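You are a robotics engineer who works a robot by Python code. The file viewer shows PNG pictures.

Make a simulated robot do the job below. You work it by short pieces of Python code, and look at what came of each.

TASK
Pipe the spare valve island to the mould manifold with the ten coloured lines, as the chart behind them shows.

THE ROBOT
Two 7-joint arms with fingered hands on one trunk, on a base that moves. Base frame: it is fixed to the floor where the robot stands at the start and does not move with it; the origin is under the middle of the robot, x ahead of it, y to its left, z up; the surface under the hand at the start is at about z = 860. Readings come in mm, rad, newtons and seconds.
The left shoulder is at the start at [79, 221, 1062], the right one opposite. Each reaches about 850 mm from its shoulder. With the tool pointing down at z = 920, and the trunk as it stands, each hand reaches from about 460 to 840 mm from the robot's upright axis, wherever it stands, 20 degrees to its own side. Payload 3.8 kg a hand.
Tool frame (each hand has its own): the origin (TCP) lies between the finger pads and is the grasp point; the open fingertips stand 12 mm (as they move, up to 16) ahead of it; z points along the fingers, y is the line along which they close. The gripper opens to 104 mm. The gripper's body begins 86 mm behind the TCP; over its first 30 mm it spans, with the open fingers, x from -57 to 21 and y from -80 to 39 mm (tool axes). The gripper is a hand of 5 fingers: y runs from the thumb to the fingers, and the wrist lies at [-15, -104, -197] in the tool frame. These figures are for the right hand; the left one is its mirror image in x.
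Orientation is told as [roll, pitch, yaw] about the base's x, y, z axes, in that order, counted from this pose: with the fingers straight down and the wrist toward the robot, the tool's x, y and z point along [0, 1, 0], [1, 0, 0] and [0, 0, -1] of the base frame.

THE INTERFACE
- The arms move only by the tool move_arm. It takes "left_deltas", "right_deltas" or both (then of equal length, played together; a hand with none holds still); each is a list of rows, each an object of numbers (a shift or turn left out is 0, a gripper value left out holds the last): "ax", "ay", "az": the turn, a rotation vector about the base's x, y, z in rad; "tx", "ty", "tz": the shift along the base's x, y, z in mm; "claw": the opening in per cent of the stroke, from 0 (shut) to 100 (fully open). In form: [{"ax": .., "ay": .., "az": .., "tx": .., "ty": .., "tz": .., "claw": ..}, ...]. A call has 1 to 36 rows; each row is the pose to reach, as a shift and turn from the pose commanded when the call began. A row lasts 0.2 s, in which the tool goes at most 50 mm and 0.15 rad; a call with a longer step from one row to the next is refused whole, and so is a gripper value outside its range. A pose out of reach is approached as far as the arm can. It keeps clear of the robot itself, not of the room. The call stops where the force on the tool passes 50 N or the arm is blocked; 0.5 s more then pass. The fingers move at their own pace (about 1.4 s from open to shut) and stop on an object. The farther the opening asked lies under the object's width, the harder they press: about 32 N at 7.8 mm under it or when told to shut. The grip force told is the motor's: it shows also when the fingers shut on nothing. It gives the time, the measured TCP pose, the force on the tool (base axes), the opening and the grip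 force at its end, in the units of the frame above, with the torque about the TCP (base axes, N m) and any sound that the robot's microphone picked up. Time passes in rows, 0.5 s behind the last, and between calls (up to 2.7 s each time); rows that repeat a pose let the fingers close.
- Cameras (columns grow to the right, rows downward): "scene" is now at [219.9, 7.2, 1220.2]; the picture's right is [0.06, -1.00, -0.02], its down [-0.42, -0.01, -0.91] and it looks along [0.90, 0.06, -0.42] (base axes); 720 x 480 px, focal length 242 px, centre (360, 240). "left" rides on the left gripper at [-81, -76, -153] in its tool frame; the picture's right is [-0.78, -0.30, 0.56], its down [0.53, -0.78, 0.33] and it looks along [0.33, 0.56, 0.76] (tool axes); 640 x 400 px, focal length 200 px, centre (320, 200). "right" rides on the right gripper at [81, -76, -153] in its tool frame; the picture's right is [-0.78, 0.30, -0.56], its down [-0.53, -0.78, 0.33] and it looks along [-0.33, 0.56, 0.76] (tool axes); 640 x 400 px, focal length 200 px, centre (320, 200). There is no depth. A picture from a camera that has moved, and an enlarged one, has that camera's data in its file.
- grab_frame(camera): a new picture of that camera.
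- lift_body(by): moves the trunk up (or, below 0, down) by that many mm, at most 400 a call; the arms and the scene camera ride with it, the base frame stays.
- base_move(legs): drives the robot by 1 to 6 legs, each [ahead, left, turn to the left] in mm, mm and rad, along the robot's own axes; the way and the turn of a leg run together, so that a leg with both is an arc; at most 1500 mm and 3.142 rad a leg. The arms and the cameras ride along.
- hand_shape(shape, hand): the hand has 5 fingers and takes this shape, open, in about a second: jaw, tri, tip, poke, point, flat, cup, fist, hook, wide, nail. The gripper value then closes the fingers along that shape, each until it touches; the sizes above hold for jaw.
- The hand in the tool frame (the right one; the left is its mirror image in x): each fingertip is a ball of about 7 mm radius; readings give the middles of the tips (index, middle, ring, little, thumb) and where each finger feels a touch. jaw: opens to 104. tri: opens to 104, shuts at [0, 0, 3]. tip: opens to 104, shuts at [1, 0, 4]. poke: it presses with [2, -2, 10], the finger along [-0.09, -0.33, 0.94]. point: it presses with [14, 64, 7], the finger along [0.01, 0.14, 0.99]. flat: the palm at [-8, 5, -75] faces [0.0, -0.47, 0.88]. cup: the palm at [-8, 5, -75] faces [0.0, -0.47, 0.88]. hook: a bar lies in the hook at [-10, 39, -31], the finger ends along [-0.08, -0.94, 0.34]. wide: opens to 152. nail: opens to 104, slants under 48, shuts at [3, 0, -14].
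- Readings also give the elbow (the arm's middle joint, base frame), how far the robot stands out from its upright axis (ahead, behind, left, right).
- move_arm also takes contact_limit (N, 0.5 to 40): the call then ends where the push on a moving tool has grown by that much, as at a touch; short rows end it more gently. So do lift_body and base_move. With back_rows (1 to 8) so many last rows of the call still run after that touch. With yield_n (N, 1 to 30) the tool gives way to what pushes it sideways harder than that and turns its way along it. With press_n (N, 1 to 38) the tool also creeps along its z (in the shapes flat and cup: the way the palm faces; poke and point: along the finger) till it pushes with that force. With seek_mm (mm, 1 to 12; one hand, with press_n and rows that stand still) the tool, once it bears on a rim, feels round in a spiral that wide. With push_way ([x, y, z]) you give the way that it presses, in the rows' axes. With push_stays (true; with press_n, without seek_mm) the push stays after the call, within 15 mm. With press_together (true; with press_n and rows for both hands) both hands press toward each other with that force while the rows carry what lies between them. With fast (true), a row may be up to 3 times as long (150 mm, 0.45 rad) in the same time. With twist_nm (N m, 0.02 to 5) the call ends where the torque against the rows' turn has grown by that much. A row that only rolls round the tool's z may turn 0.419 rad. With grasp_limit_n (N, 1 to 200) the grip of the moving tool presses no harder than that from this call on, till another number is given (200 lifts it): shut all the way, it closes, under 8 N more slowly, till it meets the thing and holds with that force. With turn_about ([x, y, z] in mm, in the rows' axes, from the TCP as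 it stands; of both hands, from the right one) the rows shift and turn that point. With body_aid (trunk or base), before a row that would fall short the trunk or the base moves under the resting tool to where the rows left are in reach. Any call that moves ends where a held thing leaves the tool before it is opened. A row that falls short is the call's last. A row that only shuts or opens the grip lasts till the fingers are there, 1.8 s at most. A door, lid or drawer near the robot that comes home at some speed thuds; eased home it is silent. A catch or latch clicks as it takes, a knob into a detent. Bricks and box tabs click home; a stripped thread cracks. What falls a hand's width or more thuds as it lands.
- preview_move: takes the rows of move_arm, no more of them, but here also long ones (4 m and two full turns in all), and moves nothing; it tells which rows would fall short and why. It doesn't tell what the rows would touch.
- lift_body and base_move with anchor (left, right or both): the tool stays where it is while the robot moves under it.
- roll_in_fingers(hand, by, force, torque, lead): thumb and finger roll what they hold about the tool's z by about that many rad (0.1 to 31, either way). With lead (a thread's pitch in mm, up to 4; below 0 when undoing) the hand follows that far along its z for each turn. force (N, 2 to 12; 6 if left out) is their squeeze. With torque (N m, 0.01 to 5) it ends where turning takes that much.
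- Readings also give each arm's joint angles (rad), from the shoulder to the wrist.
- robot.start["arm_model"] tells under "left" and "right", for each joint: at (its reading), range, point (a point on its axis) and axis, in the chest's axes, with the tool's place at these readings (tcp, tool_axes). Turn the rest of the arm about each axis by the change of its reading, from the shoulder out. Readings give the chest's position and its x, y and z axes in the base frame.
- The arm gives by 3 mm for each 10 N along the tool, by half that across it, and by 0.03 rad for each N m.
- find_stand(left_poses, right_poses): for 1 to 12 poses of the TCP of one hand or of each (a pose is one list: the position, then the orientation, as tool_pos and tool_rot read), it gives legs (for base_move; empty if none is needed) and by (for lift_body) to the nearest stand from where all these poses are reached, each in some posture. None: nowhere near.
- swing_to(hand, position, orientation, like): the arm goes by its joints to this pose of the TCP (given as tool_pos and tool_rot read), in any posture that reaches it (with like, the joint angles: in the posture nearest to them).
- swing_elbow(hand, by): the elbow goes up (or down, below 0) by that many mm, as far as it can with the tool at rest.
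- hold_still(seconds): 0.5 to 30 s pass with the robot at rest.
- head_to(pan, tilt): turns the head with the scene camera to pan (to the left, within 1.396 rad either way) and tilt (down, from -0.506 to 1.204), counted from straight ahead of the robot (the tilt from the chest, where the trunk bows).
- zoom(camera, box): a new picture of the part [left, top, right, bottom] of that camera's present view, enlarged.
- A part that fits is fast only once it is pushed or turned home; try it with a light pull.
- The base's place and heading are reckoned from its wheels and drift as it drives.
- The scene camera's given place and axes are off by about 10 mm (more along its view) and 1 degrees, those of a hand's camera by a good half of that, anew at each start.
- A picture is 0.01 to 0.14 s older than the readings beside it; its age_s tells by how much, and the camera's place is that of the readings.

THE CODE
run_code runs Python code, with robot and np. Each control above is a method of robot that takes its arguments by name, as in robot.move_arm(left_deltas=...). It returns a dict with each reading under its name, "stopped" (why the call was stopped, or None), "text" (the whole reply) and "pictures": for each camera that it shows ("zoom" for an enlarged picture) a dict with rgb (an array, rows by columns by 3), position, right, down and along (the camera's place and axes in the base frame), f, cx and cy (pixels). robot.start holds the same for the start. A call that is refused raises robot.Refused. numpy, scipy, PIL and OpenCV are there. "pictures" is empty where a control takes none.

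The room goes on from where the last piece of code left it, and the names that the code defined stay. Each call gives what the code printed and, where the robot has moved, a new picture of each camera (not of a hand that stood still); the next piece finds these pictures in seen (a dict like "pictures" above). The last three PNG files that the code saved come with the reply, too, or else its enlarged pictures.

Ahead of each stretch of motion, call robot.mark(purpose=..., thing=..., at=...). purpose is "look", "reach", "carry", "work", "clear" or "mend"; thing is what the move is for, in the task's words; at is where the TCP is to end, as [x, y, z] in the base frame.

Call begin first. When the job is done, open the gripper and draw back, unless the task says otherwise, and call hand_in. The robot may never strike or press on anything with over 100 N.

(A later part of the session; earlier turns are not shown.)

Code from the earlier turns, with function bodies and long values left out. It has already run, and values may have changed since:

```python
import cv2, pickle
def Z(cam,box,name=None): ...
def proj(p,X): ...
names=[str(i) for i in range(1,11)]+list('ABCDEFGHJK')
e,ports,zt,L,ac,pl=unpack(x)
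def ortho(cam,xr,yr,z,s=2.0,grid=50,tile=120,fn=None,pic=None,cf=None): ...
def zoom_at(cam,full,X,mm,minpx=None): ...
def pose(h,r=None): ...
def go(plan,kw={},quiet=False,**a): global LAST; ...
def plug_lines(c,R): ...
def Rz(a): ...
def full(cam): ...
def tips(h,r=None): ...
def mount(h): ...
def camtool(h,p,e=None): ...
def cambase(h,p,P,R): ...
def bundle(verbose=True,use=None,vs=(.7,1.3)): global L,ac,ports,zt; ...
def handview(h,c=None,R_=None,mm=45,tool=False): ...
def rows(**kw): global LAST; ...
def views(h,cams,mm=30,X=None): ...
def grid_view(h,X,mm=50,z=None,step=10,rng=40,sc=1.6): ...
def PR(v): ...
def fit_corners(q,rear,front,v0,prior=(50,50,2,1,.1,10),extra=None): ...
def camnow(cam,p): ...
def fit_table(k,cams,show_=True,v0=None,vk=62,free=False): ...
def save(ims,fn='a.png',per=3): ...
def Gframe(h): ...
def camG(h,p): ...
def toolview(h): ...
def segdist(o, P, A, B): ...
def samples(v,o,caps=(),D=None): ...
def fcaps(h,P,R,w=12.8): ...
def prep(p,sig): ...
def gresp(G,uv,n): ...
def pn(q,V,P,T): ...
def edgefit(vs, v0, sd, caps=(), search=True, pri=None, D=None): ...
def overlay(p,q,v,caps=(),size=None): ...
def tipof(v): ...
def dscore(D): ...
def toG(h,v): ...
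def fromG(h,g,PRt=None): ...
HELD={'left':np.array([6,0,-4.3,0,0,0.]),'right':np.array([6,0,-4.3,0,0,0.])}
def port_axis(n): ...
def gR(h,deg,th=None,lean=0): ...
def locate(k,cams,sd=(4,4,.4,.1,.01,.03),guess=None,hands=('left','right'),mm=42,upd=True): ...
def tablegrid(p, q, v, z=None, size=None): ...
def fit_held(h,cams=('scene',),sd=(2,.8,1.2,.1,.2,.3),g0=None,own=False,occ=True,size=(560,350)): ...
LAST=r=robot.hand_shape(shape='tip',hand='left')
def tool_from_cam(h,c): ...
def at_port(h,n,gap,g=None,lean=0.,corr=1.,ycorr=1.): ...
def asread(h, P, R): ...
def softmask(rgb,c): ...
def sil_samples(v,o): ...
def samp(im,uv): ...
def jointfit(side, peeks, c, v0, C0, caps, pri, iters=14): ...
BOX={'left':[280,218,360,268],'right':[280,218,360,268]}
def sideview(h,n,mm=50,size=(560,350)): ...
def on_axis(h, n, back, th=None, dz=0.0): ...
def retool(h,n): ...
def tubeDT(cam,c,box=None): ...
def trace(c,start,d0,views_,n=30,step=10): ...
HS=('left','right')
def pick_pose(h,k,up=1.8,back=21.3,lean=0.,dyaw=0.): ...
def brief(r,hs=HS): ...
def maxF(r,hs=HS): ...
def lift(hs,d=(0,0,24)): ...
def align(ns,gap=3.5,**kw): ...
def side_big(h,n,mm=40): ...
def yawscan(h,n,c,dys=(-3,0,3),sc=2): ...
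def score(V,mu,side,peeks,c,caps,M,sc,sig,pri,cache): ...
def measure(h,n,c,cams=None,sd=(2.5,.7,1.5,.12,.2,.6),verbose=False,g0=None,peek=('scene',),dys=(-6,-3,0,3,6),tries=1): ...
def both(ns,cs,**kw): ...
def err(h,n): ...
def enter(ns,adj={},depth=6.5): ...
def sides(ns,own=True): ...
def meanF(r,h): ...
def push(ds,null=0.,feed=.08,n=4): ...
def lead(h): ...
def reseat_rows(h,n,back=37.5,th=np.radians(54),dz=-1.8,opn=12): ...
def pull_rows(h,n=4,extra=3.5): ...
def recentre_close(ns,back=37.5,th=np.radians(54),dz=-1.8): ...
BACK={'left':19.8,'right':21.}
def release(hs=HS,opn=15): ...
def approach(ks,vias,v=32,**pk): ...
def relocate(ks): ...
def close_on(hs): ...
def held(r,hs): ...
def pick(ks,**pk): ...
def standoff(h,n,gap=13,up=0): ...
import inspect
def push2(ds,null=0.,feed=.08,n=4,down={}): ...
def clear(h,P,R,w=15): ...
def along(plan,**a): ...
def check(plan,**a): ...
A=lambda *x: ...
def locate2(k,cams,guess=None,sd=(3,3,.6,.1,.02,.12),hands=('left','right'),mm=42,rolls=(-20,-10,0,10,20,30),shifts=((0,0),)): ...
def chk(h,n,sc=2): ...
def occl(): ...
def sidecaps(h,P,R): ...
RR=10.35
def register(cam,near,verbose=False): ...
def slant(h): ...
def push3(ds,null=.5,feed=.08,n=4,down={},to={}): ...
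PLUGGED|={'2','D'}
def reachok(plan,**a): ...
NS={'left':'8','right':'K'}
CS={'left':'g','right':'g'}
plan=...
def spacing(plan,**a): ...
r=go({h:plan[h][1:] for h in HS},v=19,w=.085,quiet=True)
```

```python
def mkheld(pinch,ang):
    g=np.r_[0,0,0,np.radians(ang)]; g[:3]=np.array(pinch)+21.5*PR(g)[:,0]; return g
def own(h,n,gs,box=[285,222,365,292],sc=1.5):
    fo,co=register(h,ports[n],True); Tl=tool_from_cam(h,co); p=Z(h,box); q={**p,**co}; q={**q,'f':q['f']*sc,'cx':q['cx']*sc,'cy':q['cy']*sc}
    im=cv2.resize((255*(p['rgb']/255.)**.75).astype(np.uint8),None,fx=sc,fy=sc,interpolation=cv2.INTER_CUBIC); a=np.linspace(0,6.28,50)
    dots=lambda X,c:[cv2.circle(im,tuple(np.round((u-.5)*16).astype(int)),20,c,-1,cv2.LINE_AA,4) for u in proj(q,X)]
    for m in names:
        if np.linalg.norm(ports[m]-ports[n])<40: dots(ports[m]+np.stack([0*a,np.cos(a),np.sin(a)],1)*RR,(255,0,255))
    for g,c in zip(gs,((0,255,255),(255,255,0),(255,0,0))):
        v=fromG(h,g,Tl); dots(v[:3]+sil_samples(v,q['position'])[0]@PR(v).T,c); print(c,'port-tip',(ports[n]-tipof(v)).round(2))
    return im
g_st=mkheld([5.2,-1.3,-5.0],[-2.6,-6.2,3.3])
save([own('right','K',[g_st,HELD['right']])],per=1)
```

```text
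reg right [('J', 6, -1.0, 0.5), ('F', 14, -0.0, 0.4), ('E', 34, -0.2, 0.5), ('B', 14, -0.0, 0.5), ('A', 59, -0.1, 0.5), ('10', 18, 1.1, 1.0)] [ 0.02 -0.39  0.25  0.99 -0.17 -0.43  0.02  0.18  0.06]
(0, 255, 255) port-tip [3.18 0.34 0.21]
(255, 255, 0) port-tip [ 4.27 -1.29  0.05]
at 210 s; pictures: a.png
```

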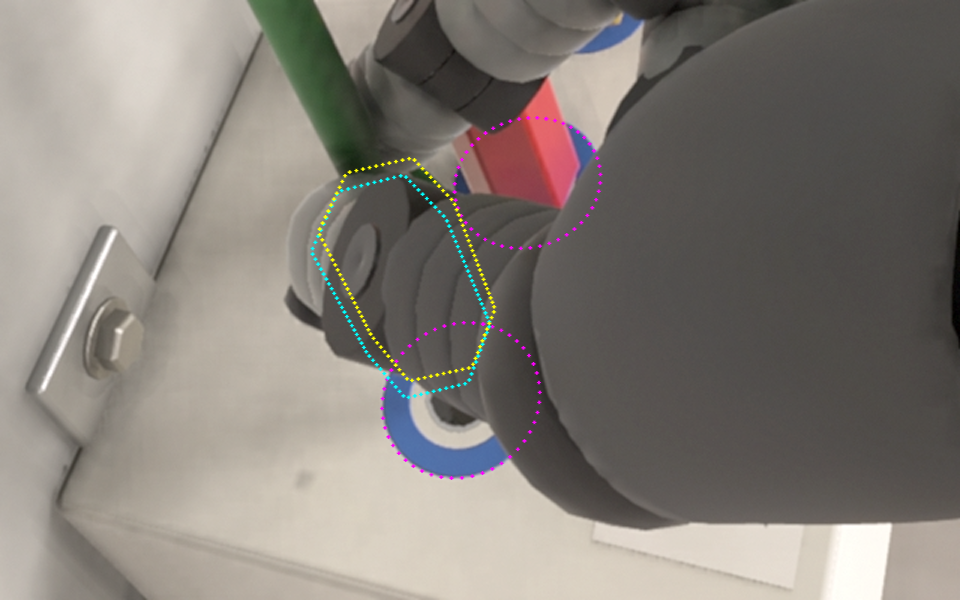

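```python
robot.mark(purpose='work',thing='green line, push into ports 8 and K',at=[float(x) for x in pose('left')[0]+[20,0,0]])
enter(NS,adj={'right':A(-.6,.55,0),'left':A(0,-.2,0)})
save(sides(NS),'s2.png',per=4)
```

```text
t 211.8 
  left [831.6, 143.7, 917.9] F [-2.2, -0.2, -0.4] w 0.0 gf 9.3 touch [[-1.9, 1.7, 5.6], [-0.3, -5.3, 6.7]] q4 0.942 elz 1075.3
  right [832.6, -300.7, 915.4] F [-1.9, -1.1, -0.3] w 0.0 gf 4.5 touch [[0.3, 3.5, 7.0], [-0.2, -2.7, 6.1]] q4 0.581 elz 1068.7
  travel left [10.5  0.5  1.2] gap was 3.7
  travel right [ 9.6 -0.8 -0.2] gap was 4.3
at 212 s; pictures: scene, right, left, s2.png
```

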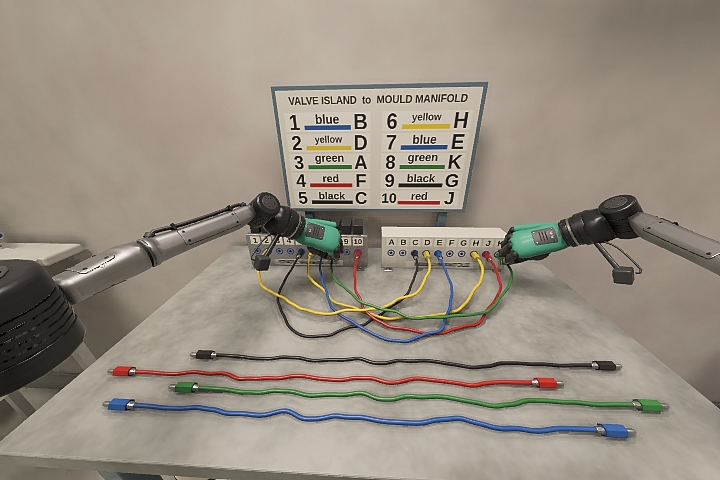

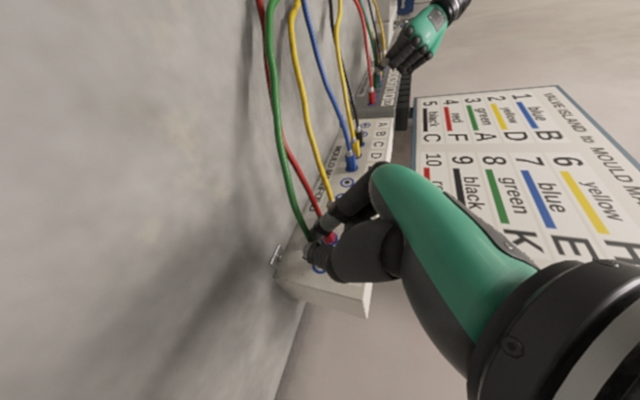

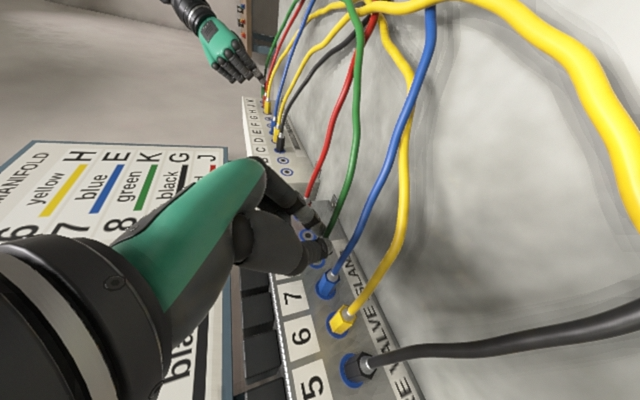

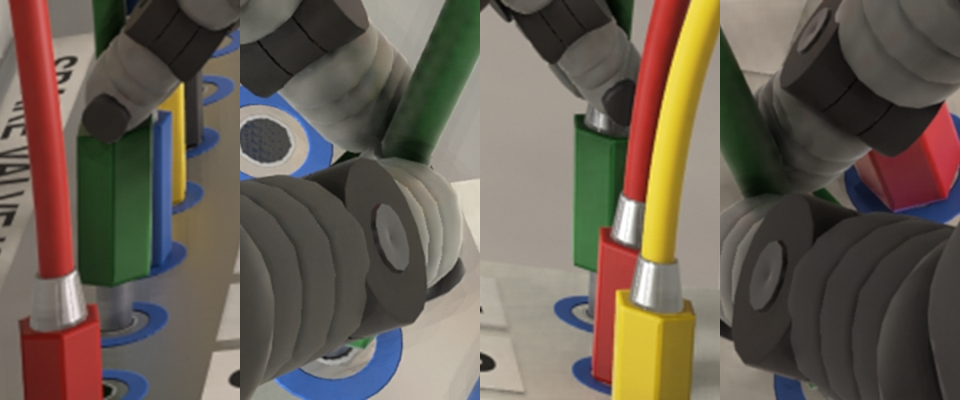

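```python
push3({'left':9,'right':10},n=5,to={'left':43,'right':51})
save(sides(NS),'s2.png',per=4)
```

```text
t 213.7 
  left [836.0, 144.5, 917.0] F [-9.9, -0.3, -0.41] w 0.0 gf 11.7 touch [[-2.9, 3.7, 6.4], [0.0, -4.6, 7.4]] q4 0.963 elz 1064.4
  right [839.1, -301.5, 916.5] F [-7.98, 0.17, -0.89] w 0.0 gf 11.3 touch [[3.2, 5.1, 7.5], [1.6, -2.4, 6.3]] q4 0.792 elz 1054.9
  slant {'left': np.float64(42.8), 'right': np.float64(50.8)}
at 214 s; pictures: scene, right, left, s2.png
```

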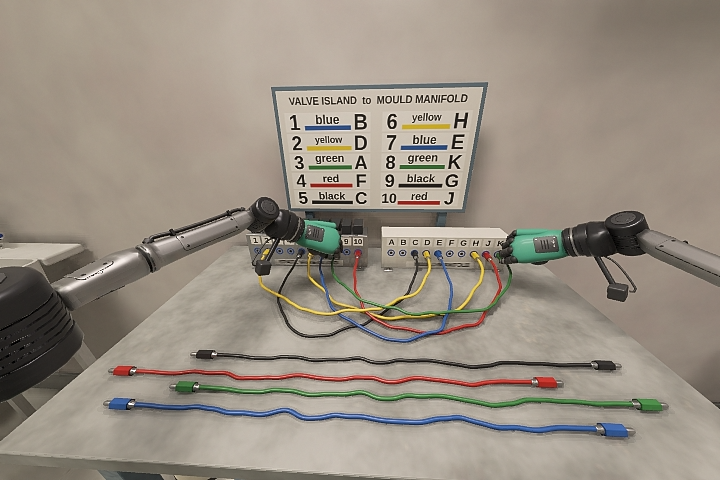

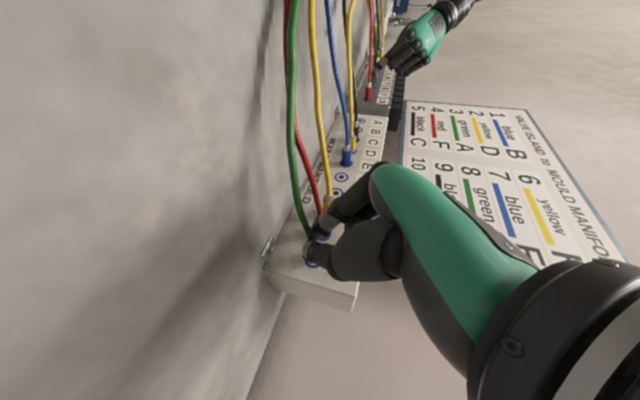

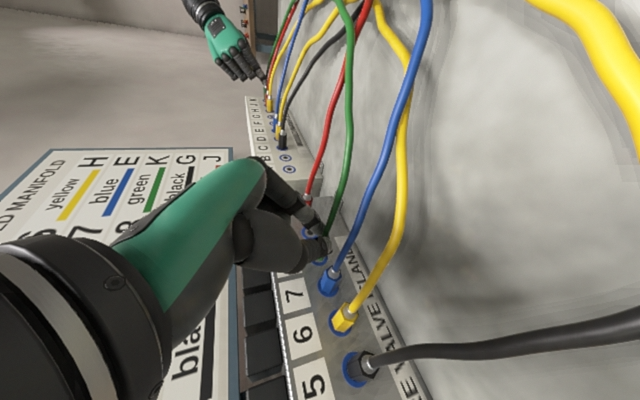

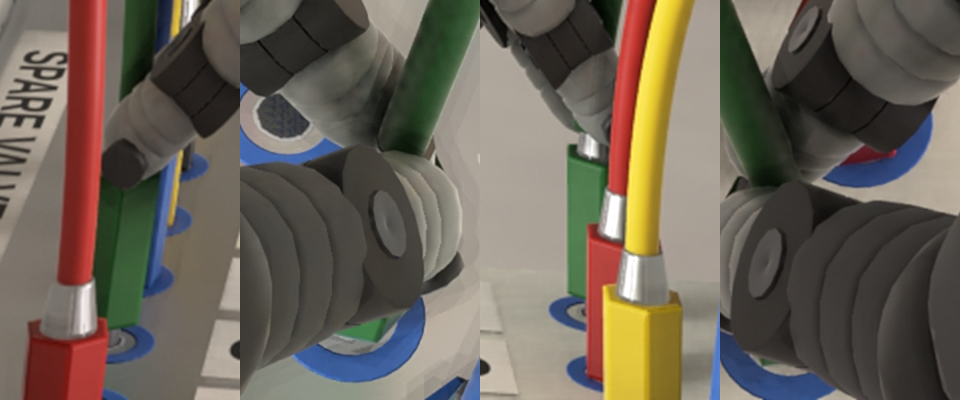

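```python
a=zoom_at('left',full('left'),ports['K']-[30,0,0],30,minpx=10)['rgb']; b=zoom_at('scene',full('scene'),ports['K']-[30,0,0],40,minpx=14)['rgb']
save([a,cv2.resize(b,(600,400))],per=2); print([l for l in LAST['text'].split('\n') if 'finger' in l or 'touch' in l])
```

```text
['left_fingertips: [[-0.7, 7.9, 5.4], [9.8, -1.8, -59.5], [25.4, -4.3, -65.2], [37.2, -5.7, -70.0], [0.0, -8.4, 4.7]]', 'left_touch: [[-2.9, 3.7, 6.4], -, -, -, [0.0, -4.6, 7.4]]', 'right_fingertips: [[4.9, 8.7, 6.0], [-9.4, -2.8, -56.2], [-24.6, -4.6, -62.6], [-37.1, -6.1, -67.8], [1.9, -7.7, 2.9]]', 'right_touch: [[3.2, 5.1, 7.5], -, -, -, [1.6, -2.4, 6.3]]']
at 214 s; pictures: a.png
```

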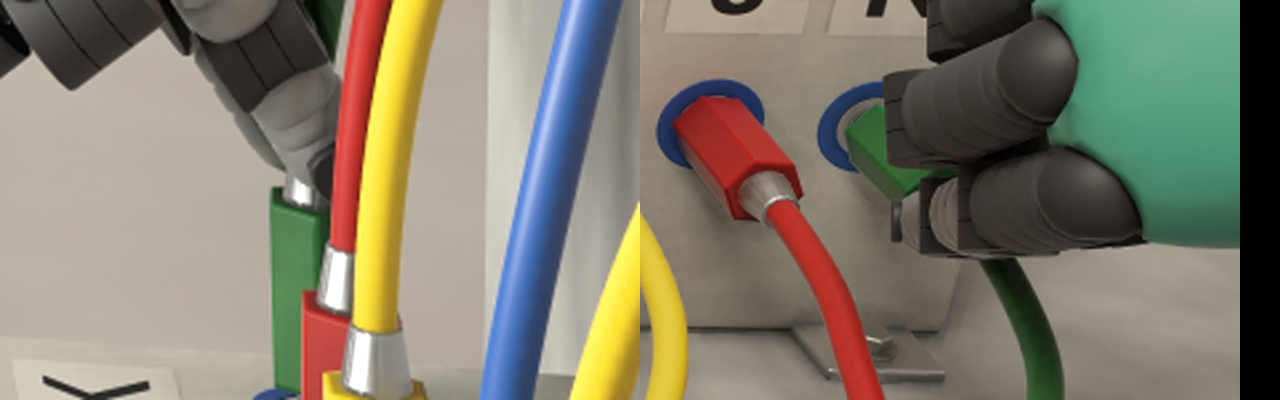

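```python
push3({'left':10,'right':12},down={'left':.3,'right':-1.4},n=5)
save(sides(NS),'s2.png',per=4)
```

```text
t 215.5  heard: snap, snap
  left [842.6, 144.7, 918.5] F [-16.75, -0.09, -0.85] w 0.0 gf 12.4 touch [[-1.3, 3.2, 5.2], [0.0, -5.0, 7.1]] q4 0.88 elz 1064.4
  right [845.9, -301.5, 917.9] F [-19.86, 2.17, -2.46] w 0.0 gf 11.9 touch [[2.7, 3.9, 8.0], [1.7, -3.8, 5.8]] q4 0.667 elz 1055.6
  slant {'left': np.float64(42.6), 'right': np.float64(50.4)}
at 216 s; pictures: scene, right, left, s2.png
```

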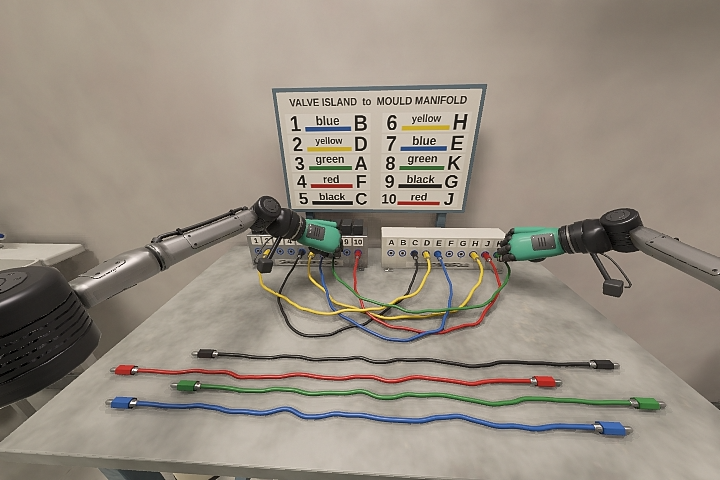

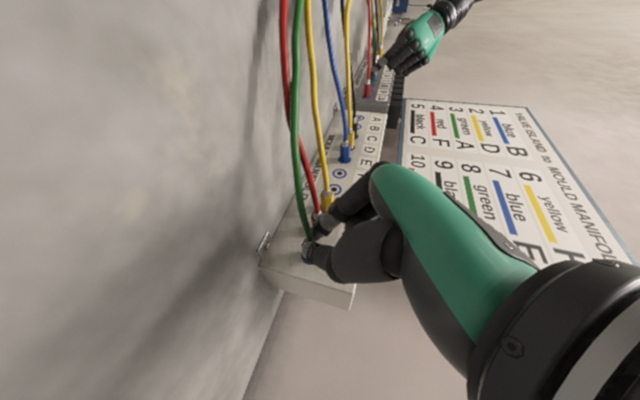

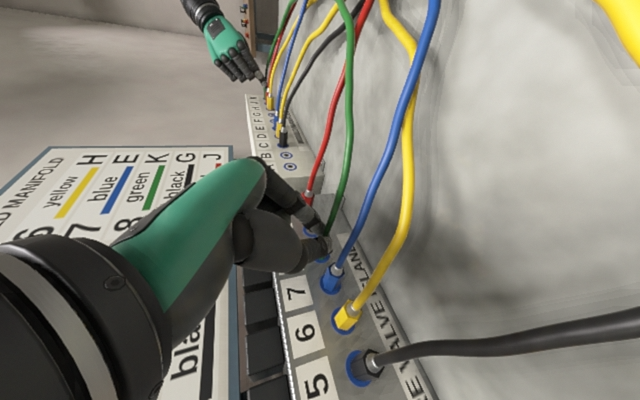

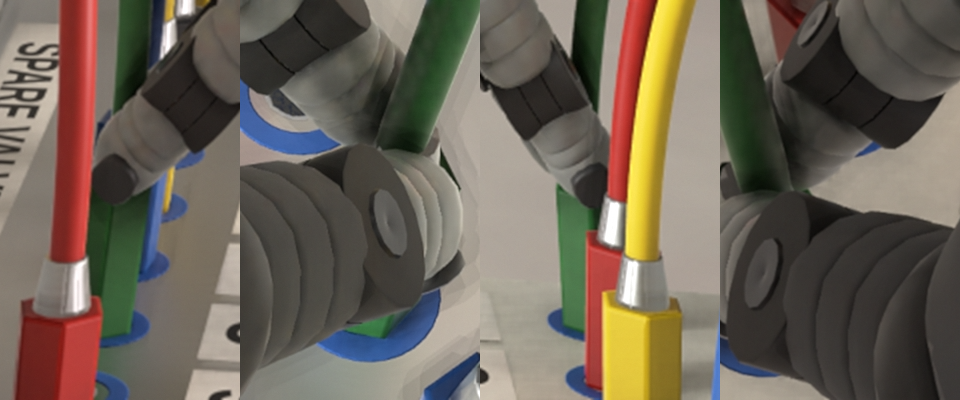

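```python
robot.mark(purpose='work',thing='green line, light pull check at 8 and K',at=[float(x) for x in pose('left')[0]-[8,0,0]])
r=rows(left_deltas=pull_rows('left',5,4),right_deltas=pull_rows('right',5,3.5)); brief(r)
save(sides(NS),'s2.png',per=4)
ims=[]
for k in ('k2L','k2R'):
    ims+=locate2(k,('scene',),sd=(3,3,.5,.1,.02,.05),rolls=(0,),shifts=((0,0),(2,2),(-2,-2)))[2]
save(ims,per=2)
ortho('scene',(400,920),(-500,560),zt-3,1.3,fn='o.png')
```

```text
t 217.0 
  left [838.3, 145.2, 914.5] F [2.1, -1.06, 1.79] w 0.0 gf 12.5 touch [[-1.8, 3.0, 5.7], [-0.3, -4.2, 5.5]] q4 0.974 elz 1067.7
  right [840.2, -301.3, 915.7] F [2.11, -0.04, 0.57] w 0.0 gf 4.5 touch [[-0.3, 4.1, 8.5], [-1.0, -3.3, 8.2]] q4 0.806 elz 1053.9
k2L [562.2 327.9 867.3] [91.2  0.  -0.4] moved [ 0.6 -1.1] [(102, 111)] [0.92, 0.92, 0.91]
k2R [ 577.9 -345.3  867.3] [-88.6  -0.   -0.1] moved [1.  1.1] [(105, 109)] [0.96, 0.95, 0.95]
at 217 s; pictures: scene, right, left, s2.png, a.png, o.png
```

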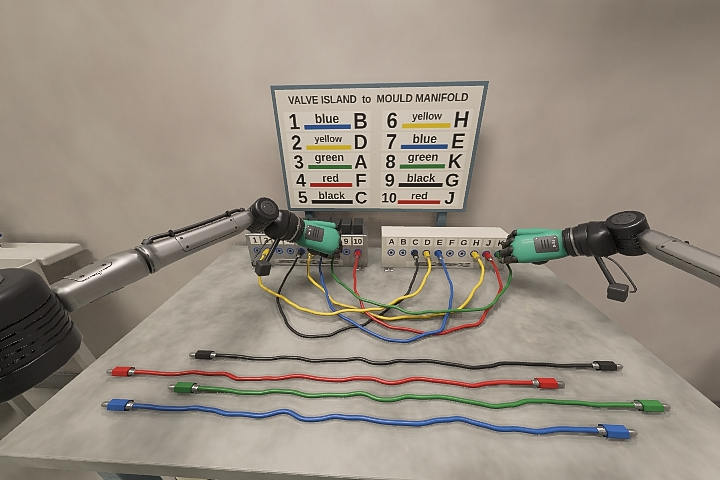

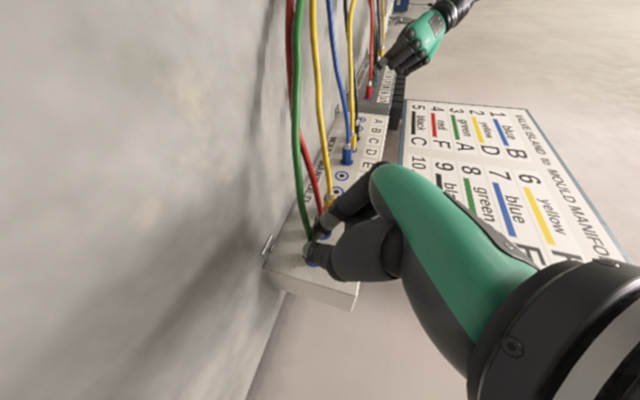

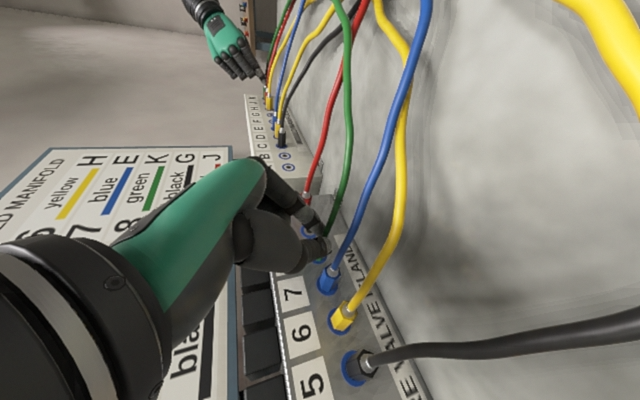

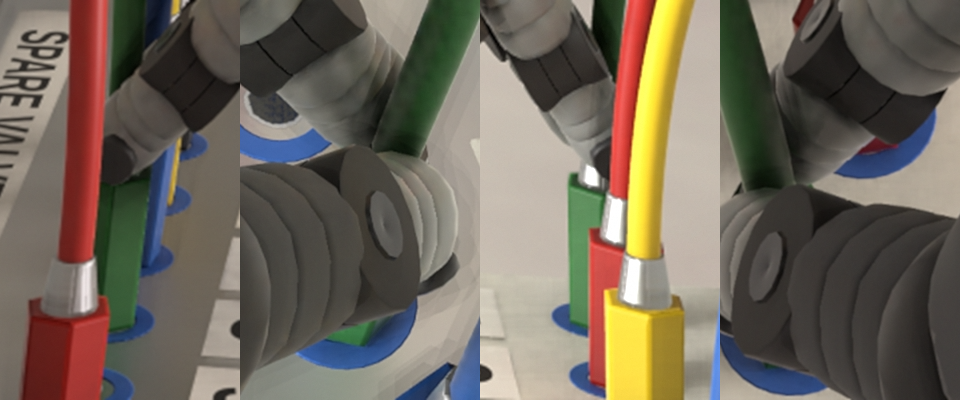

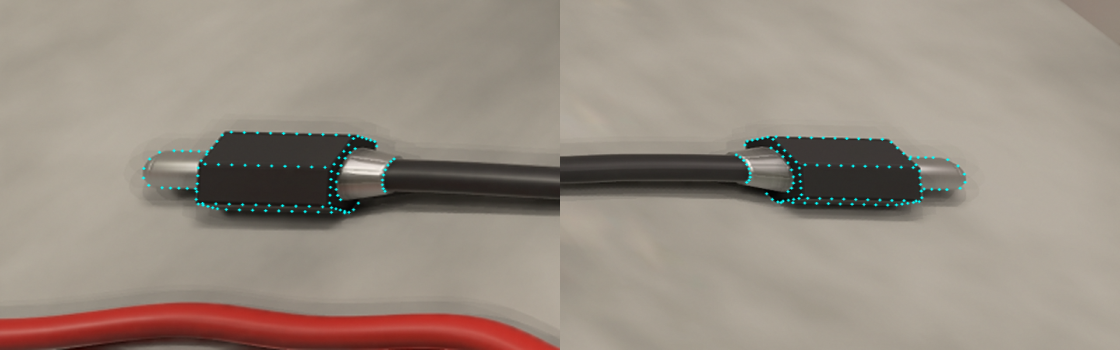

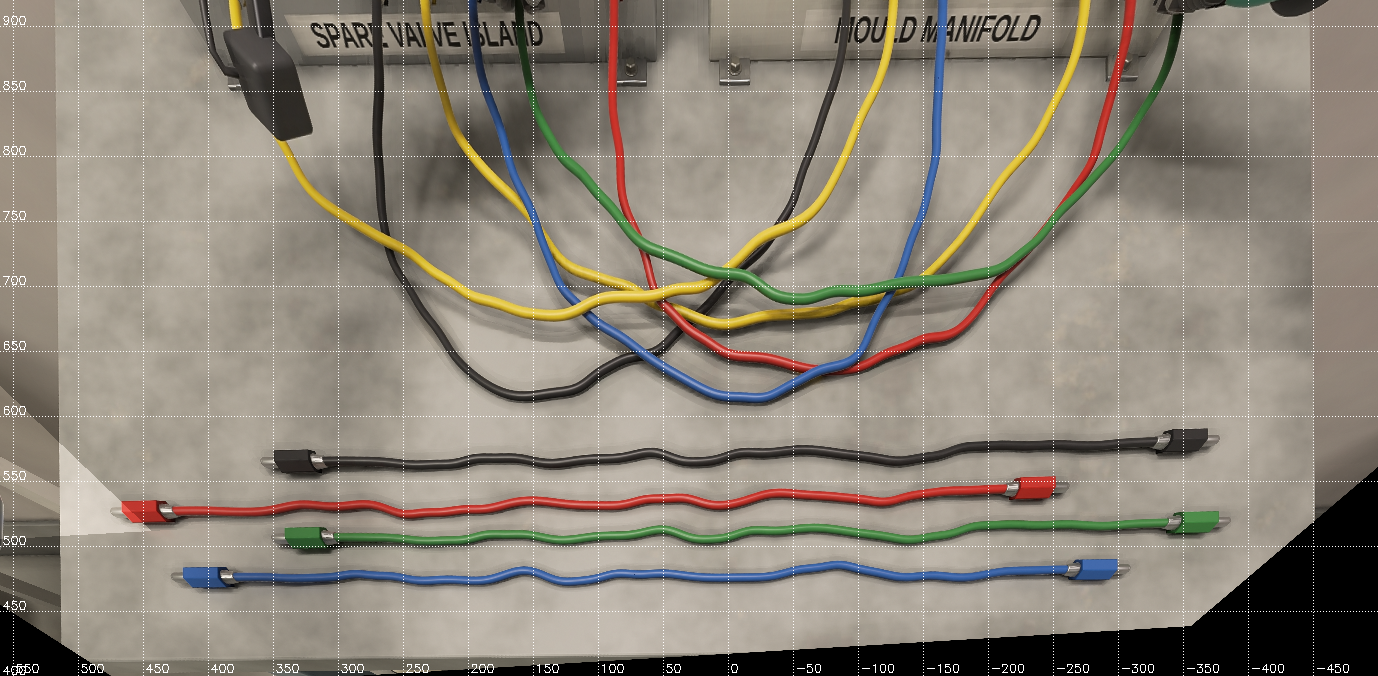

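```python
PLUGGED|={'8','K'}
BACK['right']=20.3
def goto_line(KS,V,thing,prev,PK={}):
    T={h:pick_pose(h,k,back=BACK[h],**PK.get(h,{})) for h,k in KS.items()}
    if not reachok({h:[(pose(h)[0]+[-12,0,30],pose(h)[1])]+V[h]+[(T[h][0]+[0,0,45],T[h][1]),(T[h][0]+[0,0,9],T[h][1]),T[h]] for h in T},v=32,smooth=1.5): return False
    robot.mark(purpose='clear',thing=prev,at=[float(x) for x in pose('left')[0]+[-12,0,30]])
    release()
    robot.mark(purpose='reach',thing=thing,at=[float(x) for x in T['left'][0]])
    approach(KS,V,**PK)
    save(relocate(KS),per=2); return True
KS={'left':'k2L','right':'k2R'}
V={'left':[(A(690,235,980),gR('left',45))],'right':[(A(695,-315,975),gR('right',-45))]}
goto_line(KS,V,'second black line, both plugs','green line in 8 and K')
```

```text
every row is in reach
 {'left': (20, 28), 'right': (20, 29)}
t 222.5 
  left [562.1, 303.5, 879.3] F [0.5, 0.0, -0.4] w 18.8 gf 0.0 touch [] q4 2.243 elz 1150.1
  right [574.9, -323.0, 880.9] F [-0.2, -0.3, 0.0] w 15.1 gf 0.1 touch [] q4 2.253 elz 1084.6
k2L [562.1 327.9 866.9] [91.2 -0.  -0.1] moved [-0.1  0. ] [(54, 65)]
k2R [ 576.9 -344.3  866.9] [-89.   -0.    0.2] moved [-1.   0.9] [(55, 71)]
at 222 s; pictures: scene, right, left, a.png
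```

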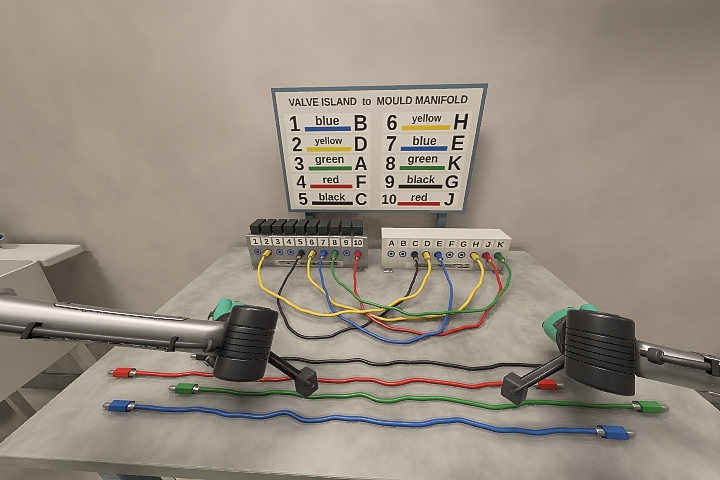

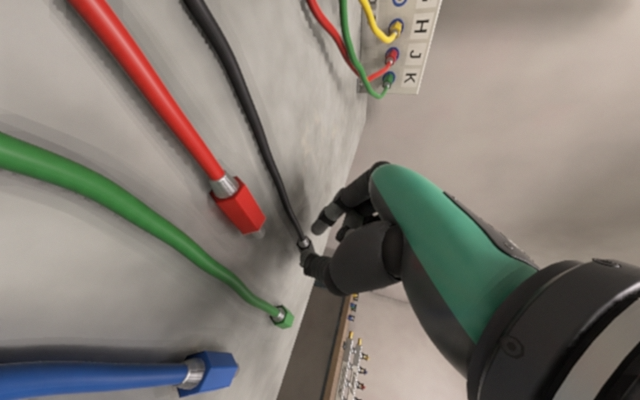

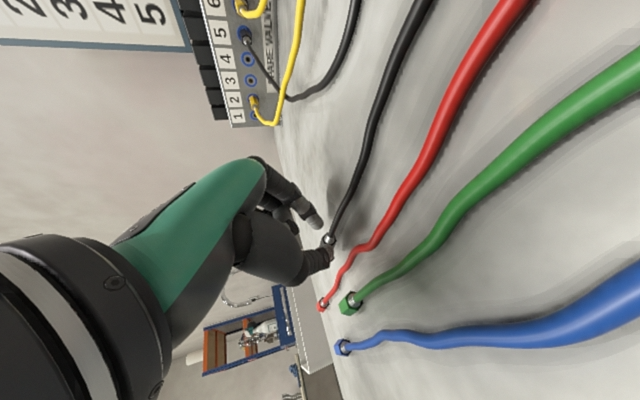

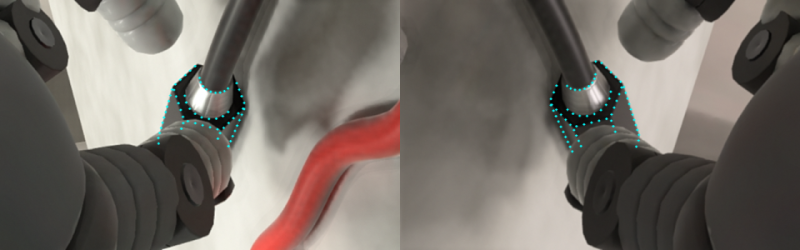

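```python
ok=pick(KS); print(ok)
save([Z(h,BOX[h])['rgb'] for h in HS],per=2)
NS={'left':'9','right':'G'}; CS={'left':'k','right':'k'}
pl,pr=pose('left')[0],pose('right')[0]
plan={'left':[(pl+[1,-3,18],gR('left',90,48)),(A(588,281,950),gR('left',76,53)),(A(655,212,1005),gR('left',46,57)),(A(728,143,1005),gR('left',15,57)),(A(775,116,968),gR('left',2,53)),standoff('left','9',13,16)],
      'right':[(pr+[1,3,18],gR('right',-88,48)),(A(600,-305,950),gR('right',-75,53)),(A(660,-268,1005),gR('right',-46,57)),(A(730,-222,1005),gR('right',-15,57)),(A(778,-205,968),gR('right',-2,53)),standoff('right','G',13,16)]}
spacing(plan,v=19,w=.085); reachok(plan,v=19,w=.085)
```

```text
t 225.8 
  left [563.4, 305.0, 871.3] F [0.71, -0.05, 1.93] w 0.0 gf 4.8 touch [[-1.5, 4.5, 7.2], [-0.6, -5.1, 5.4]] q4 2.236 elz 1145.8
  right [577.8, -321.4, 870.1] F [0.13, 0.4, 1.41] w 0.0 gf 4.5 touch [[-0.9, 2.0, 6.7], [-0.1, -5.0, 7.3]] q4 2.236 elz 1084.6
True
[624, 618, 609, 600, 591, 579, 563, 546, 530, 514, 497, 481, 464, 447, 430, 413, 395, 378, 363, 350, 338, 326, 319, 318, 316, 316] 627.0
every row is in reach
 {'left': (26, 53), 'right': (26, 53)}
at 226 s; pictures: scene, right, left, a.png
```

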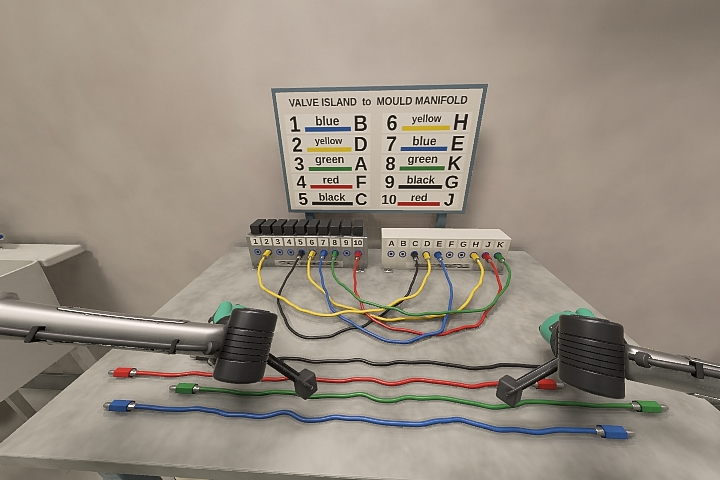

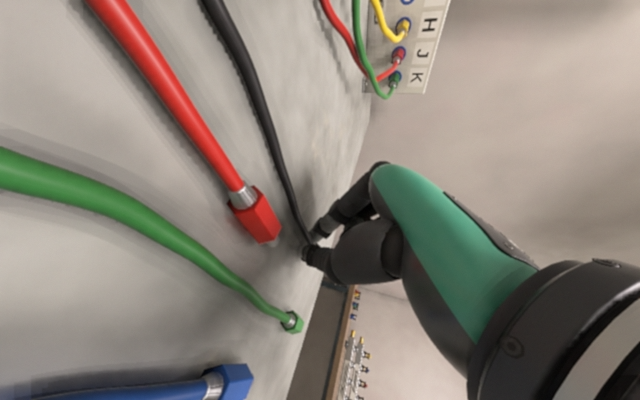

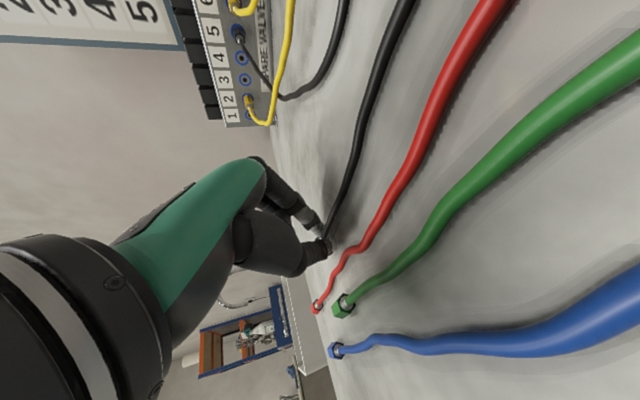

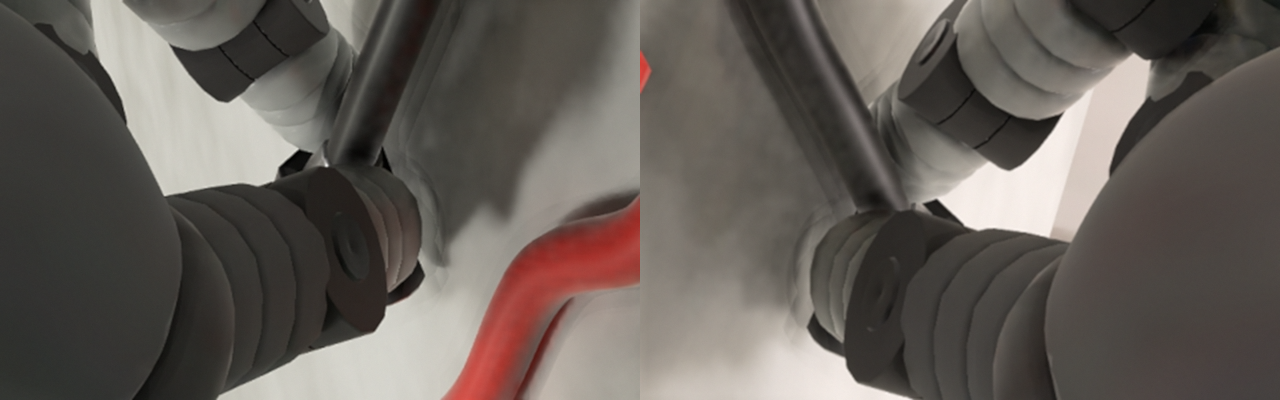

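```python
robot.mark(purpose='carry',thing='second black line, to ports 9 and G',at=[float(x) for x in plan['left'][-1][0]])
r=go(plan,v=19,w=.085,quiet=True); brief(r)
both(NS,CS)
```

```text
t 231.5 
  left [809.6, 112.0, 931.8] F [-0.5, 0.3, 0.3] w 0.0 gf 3.9 touch [[-0.1, 1.3, 5.7], [-0.6, -6.4, 6.4]] q4 1.319 elz 1107.9
  right [814.0, -201.9, 933.0] F [-0.6, -0.1, 0.6] w 0.0 gf 4.9 touch [[-0.2, 2.7, 7.0], [-0.1, -3.9, 5.6]] q4 1.222 elz 1073.7
left 9 pinch [ 1.9 -0.1 -6.1] [ -0.9 -10.   -4. ] port-tip [ 16.2  -1.2 -23.6] axis [ -0.3 -10. ] alts -0.8:89 -1.1:89 -1.2:89 -1.4:89 -1.3:89 tool-read [ 0.3  2.  -0.2]
right G pinch [ 4.4 -0.6 -5.6] [-2.  -2.4  0.9] port-tip [ 11.5   1.4 -19.4] axis [-1.7 -2.4] alts 1.3:122 1.6:122 1.5:122 1.4:122 1.4:122 tool-read [ 0.5 -1.1  0.3]
at 232 s; pictures: scene, right, left, a.png
```

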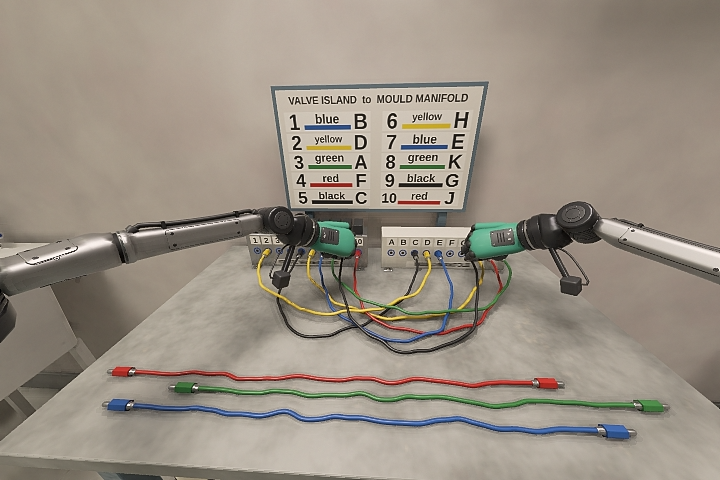

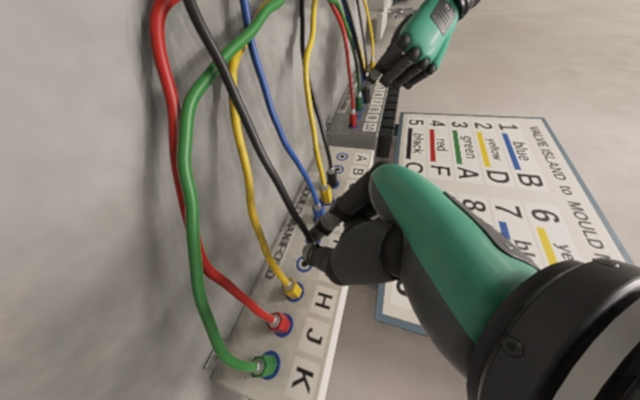

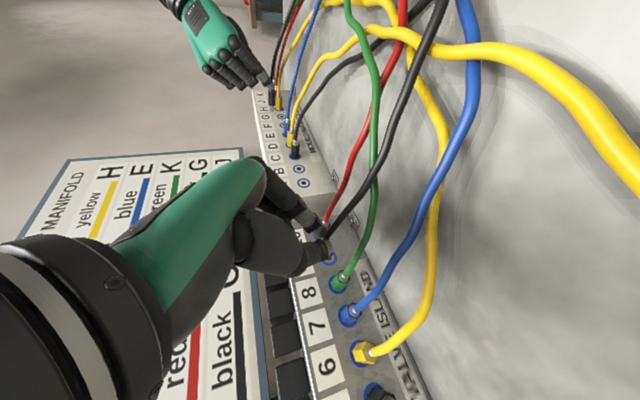

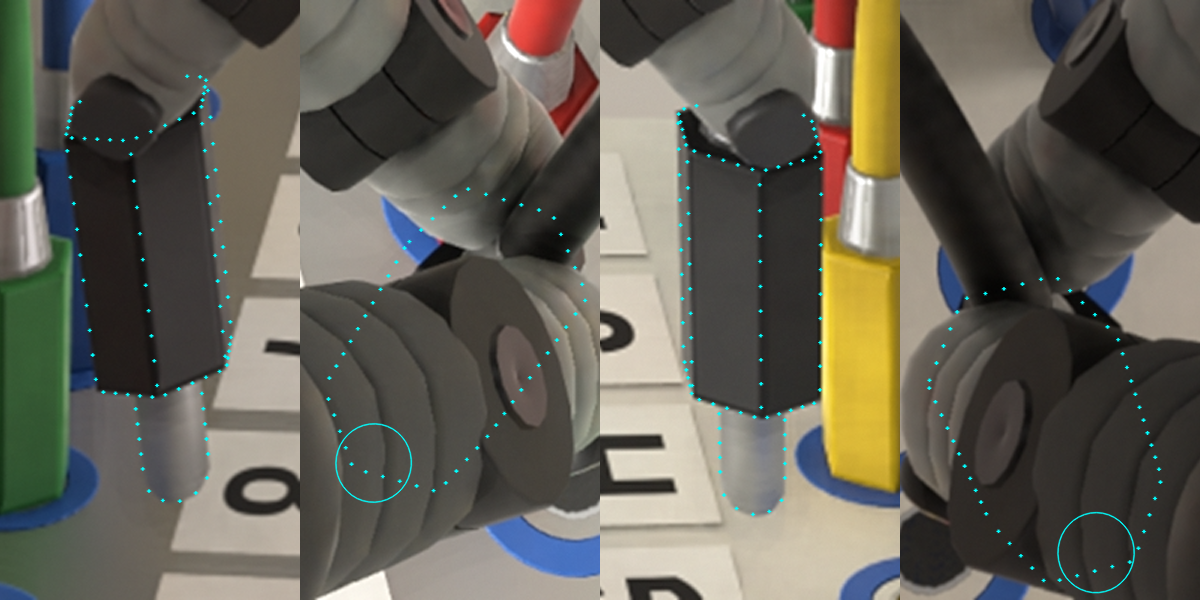

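```python
def ownbig(h,n,gs,box=[305,225,345,257],gam=.55,sc=1.25):
    fo,co=register(h,ports[n]); Tl=tool_from_cam(h,co); p=Z(h,box); q0={**p,**co}; q={**q0,'f':q0['f']*sc,'cx':q0['cx']*sc,'cy':q0['cy']*sc}
    im=cv2.resize((255*(p['rgb']/255.)**gam).astype(np.uint8),None,fx=sc,fy=sc,interpolation=cv2.INTER_CUBIC)
    dots=lambda X,c:[cv2.circle(im,tuple(np.round((u-.5)*16).astype(int)),20,c,-1,cv2.LINE_AA,4) for u in proj(q,X)]
    for g,c in zip(gs,((0,255,255),(255,255,0),(255,0,0))):
        v=fromG(h,g,Tl); dots(v[:3]+sil_samples(v,q['position'])[0][::2]@PR(v).T,c); print(c,'port-tip',(ports[n]-tipof(v)).round(2))
    return im
src=inspect.getsource(measure).replace("def measure(h,n,c,","def measure(h,n,c,y0=None,").replace("f0=f0-G[:,1]*((f0-P)@G[:,1]+.3)","y0=ypinch(h) if y0 is None else y0; f0=f0-G[:,1]*((f0-P)@G[:,1]-y0)")
MEASURE_SRC=src; exec(src)
def ypinch(h):
    t=[x for x in (LAST.get(h+'_touch') or []) if x is not None]
    f=np.array(LAST[h+'_fingertips']); m=(f[0,1]+f[4,1])/2+.6
    if len(t)==2: m=(m+(t[0][1]+t[1][1]))/3
    return m+.2 if h=='right' else -m-.7
print(ypinch('left'),ypinch('right'),LAST['left_fingertips'])
g_old=HELD['left'].copy()
v,ims=measure('left','9','k',y0=2.2,sd=(2.5,.3,1.5,.12,.2,.6)); save(ims,'s2.png',per=2)
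save([ownbig('left','9',[g_old,HELD['left']]),ownbig('right','G',[HELD['right']],box=[295,225,335,257])],per=2)
```

```text
1.7333333333333336 -0.1999999999999999 [[-1.1, 6.5, 5.4], [9.1, -2.7, -55.1], [24.8, -5.8, -64.1], [35.6, -5.8, -68.7], [-0.7, -12.1, 4.5]]
left 9 pinch [ 3.2  2.2 -7. ] [ -0.9 -10.4  -9.8] port-tip [ 14.9  -3.5 -23. ] axis [ -0.3 -10.4] alts -2.9:85 -3.1:86 -3.5:87 -3.4:85 -8.2:84 tool-read [ 0.3  2.  -0.2]
(0, 255, 255) port-tip [ 16.17  -1.18 -23.63]
(255, 255, 0) port-tip [ 14.87  -3.48 -23.05]
(0, 255, 255) port-tip [ 11.52   1.44 -19.4 ]
at 232 s; pictures: s2.png, a.png
```

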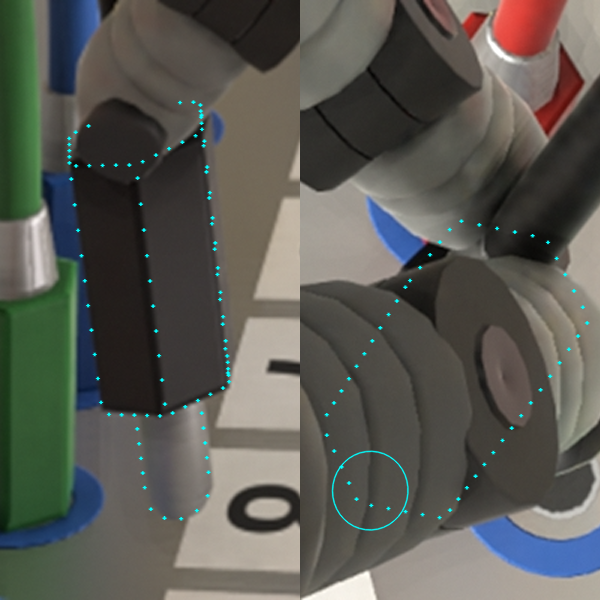

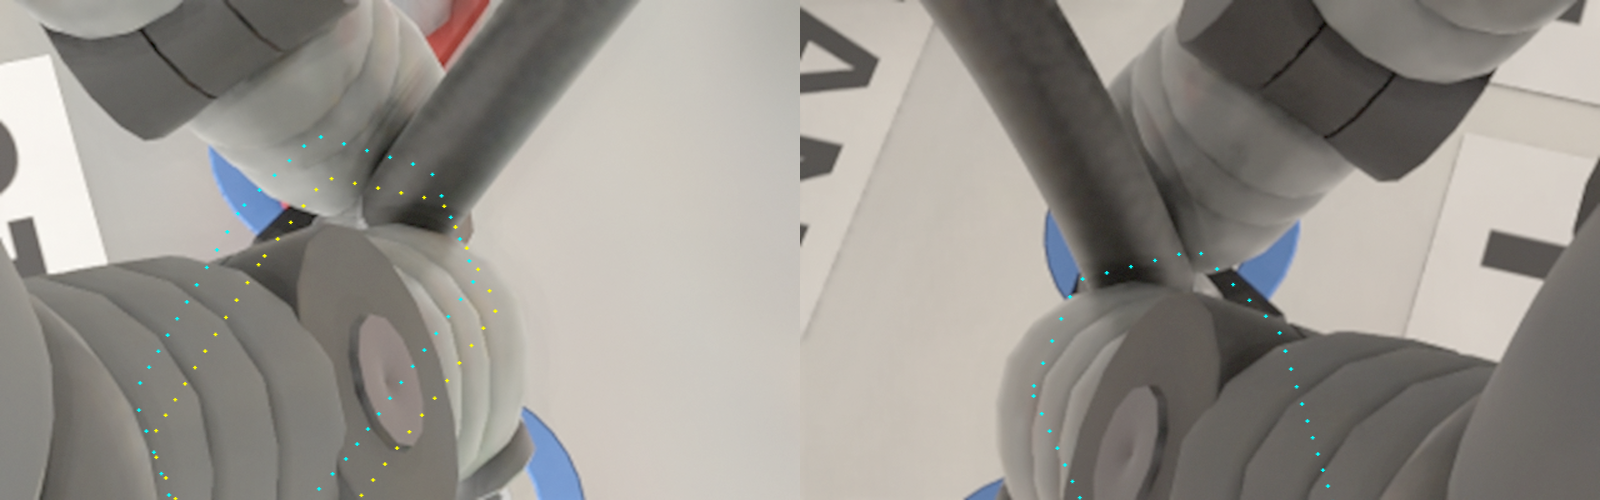

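```python
HELD['left']=g_old.copy()
v,ims=measure('left','9','k',y0=1.7,sd=(2.5,.3,1.5,.12,.2,.6))
save(yawscan('left','9','k',dys=(-4,0,4)),'s2.png',per=3)
save(yawscan('right','G','k',dys=(-4,0,4)),'s3.png',per=3)
```

```text
left 9 pinch [ 2.9  1.6 -7. ] [ -1.  -10.5 -10. ] port-tip [ 15.2  -2.9 -23.1] axis [ -0.4 -10.5] alts -2.9:87 -2.8:87 -3.7:86 -2.9:86 -5.9:86 tool-read [ 0.3  2.  -0.2]
-4 [ 16.1   0.5 -23.9]
0 [ 15.4  -2.9 -23.4]
4 [ 14.7  -6.3 -22.8]
-4 [ 10.8   4.9 -18.4]
0 [ 11.5   1.4 -19.3]
4 [ 12.4  -2.  -19.7]
at 232 s; pictures: s2.png, s3.png
```

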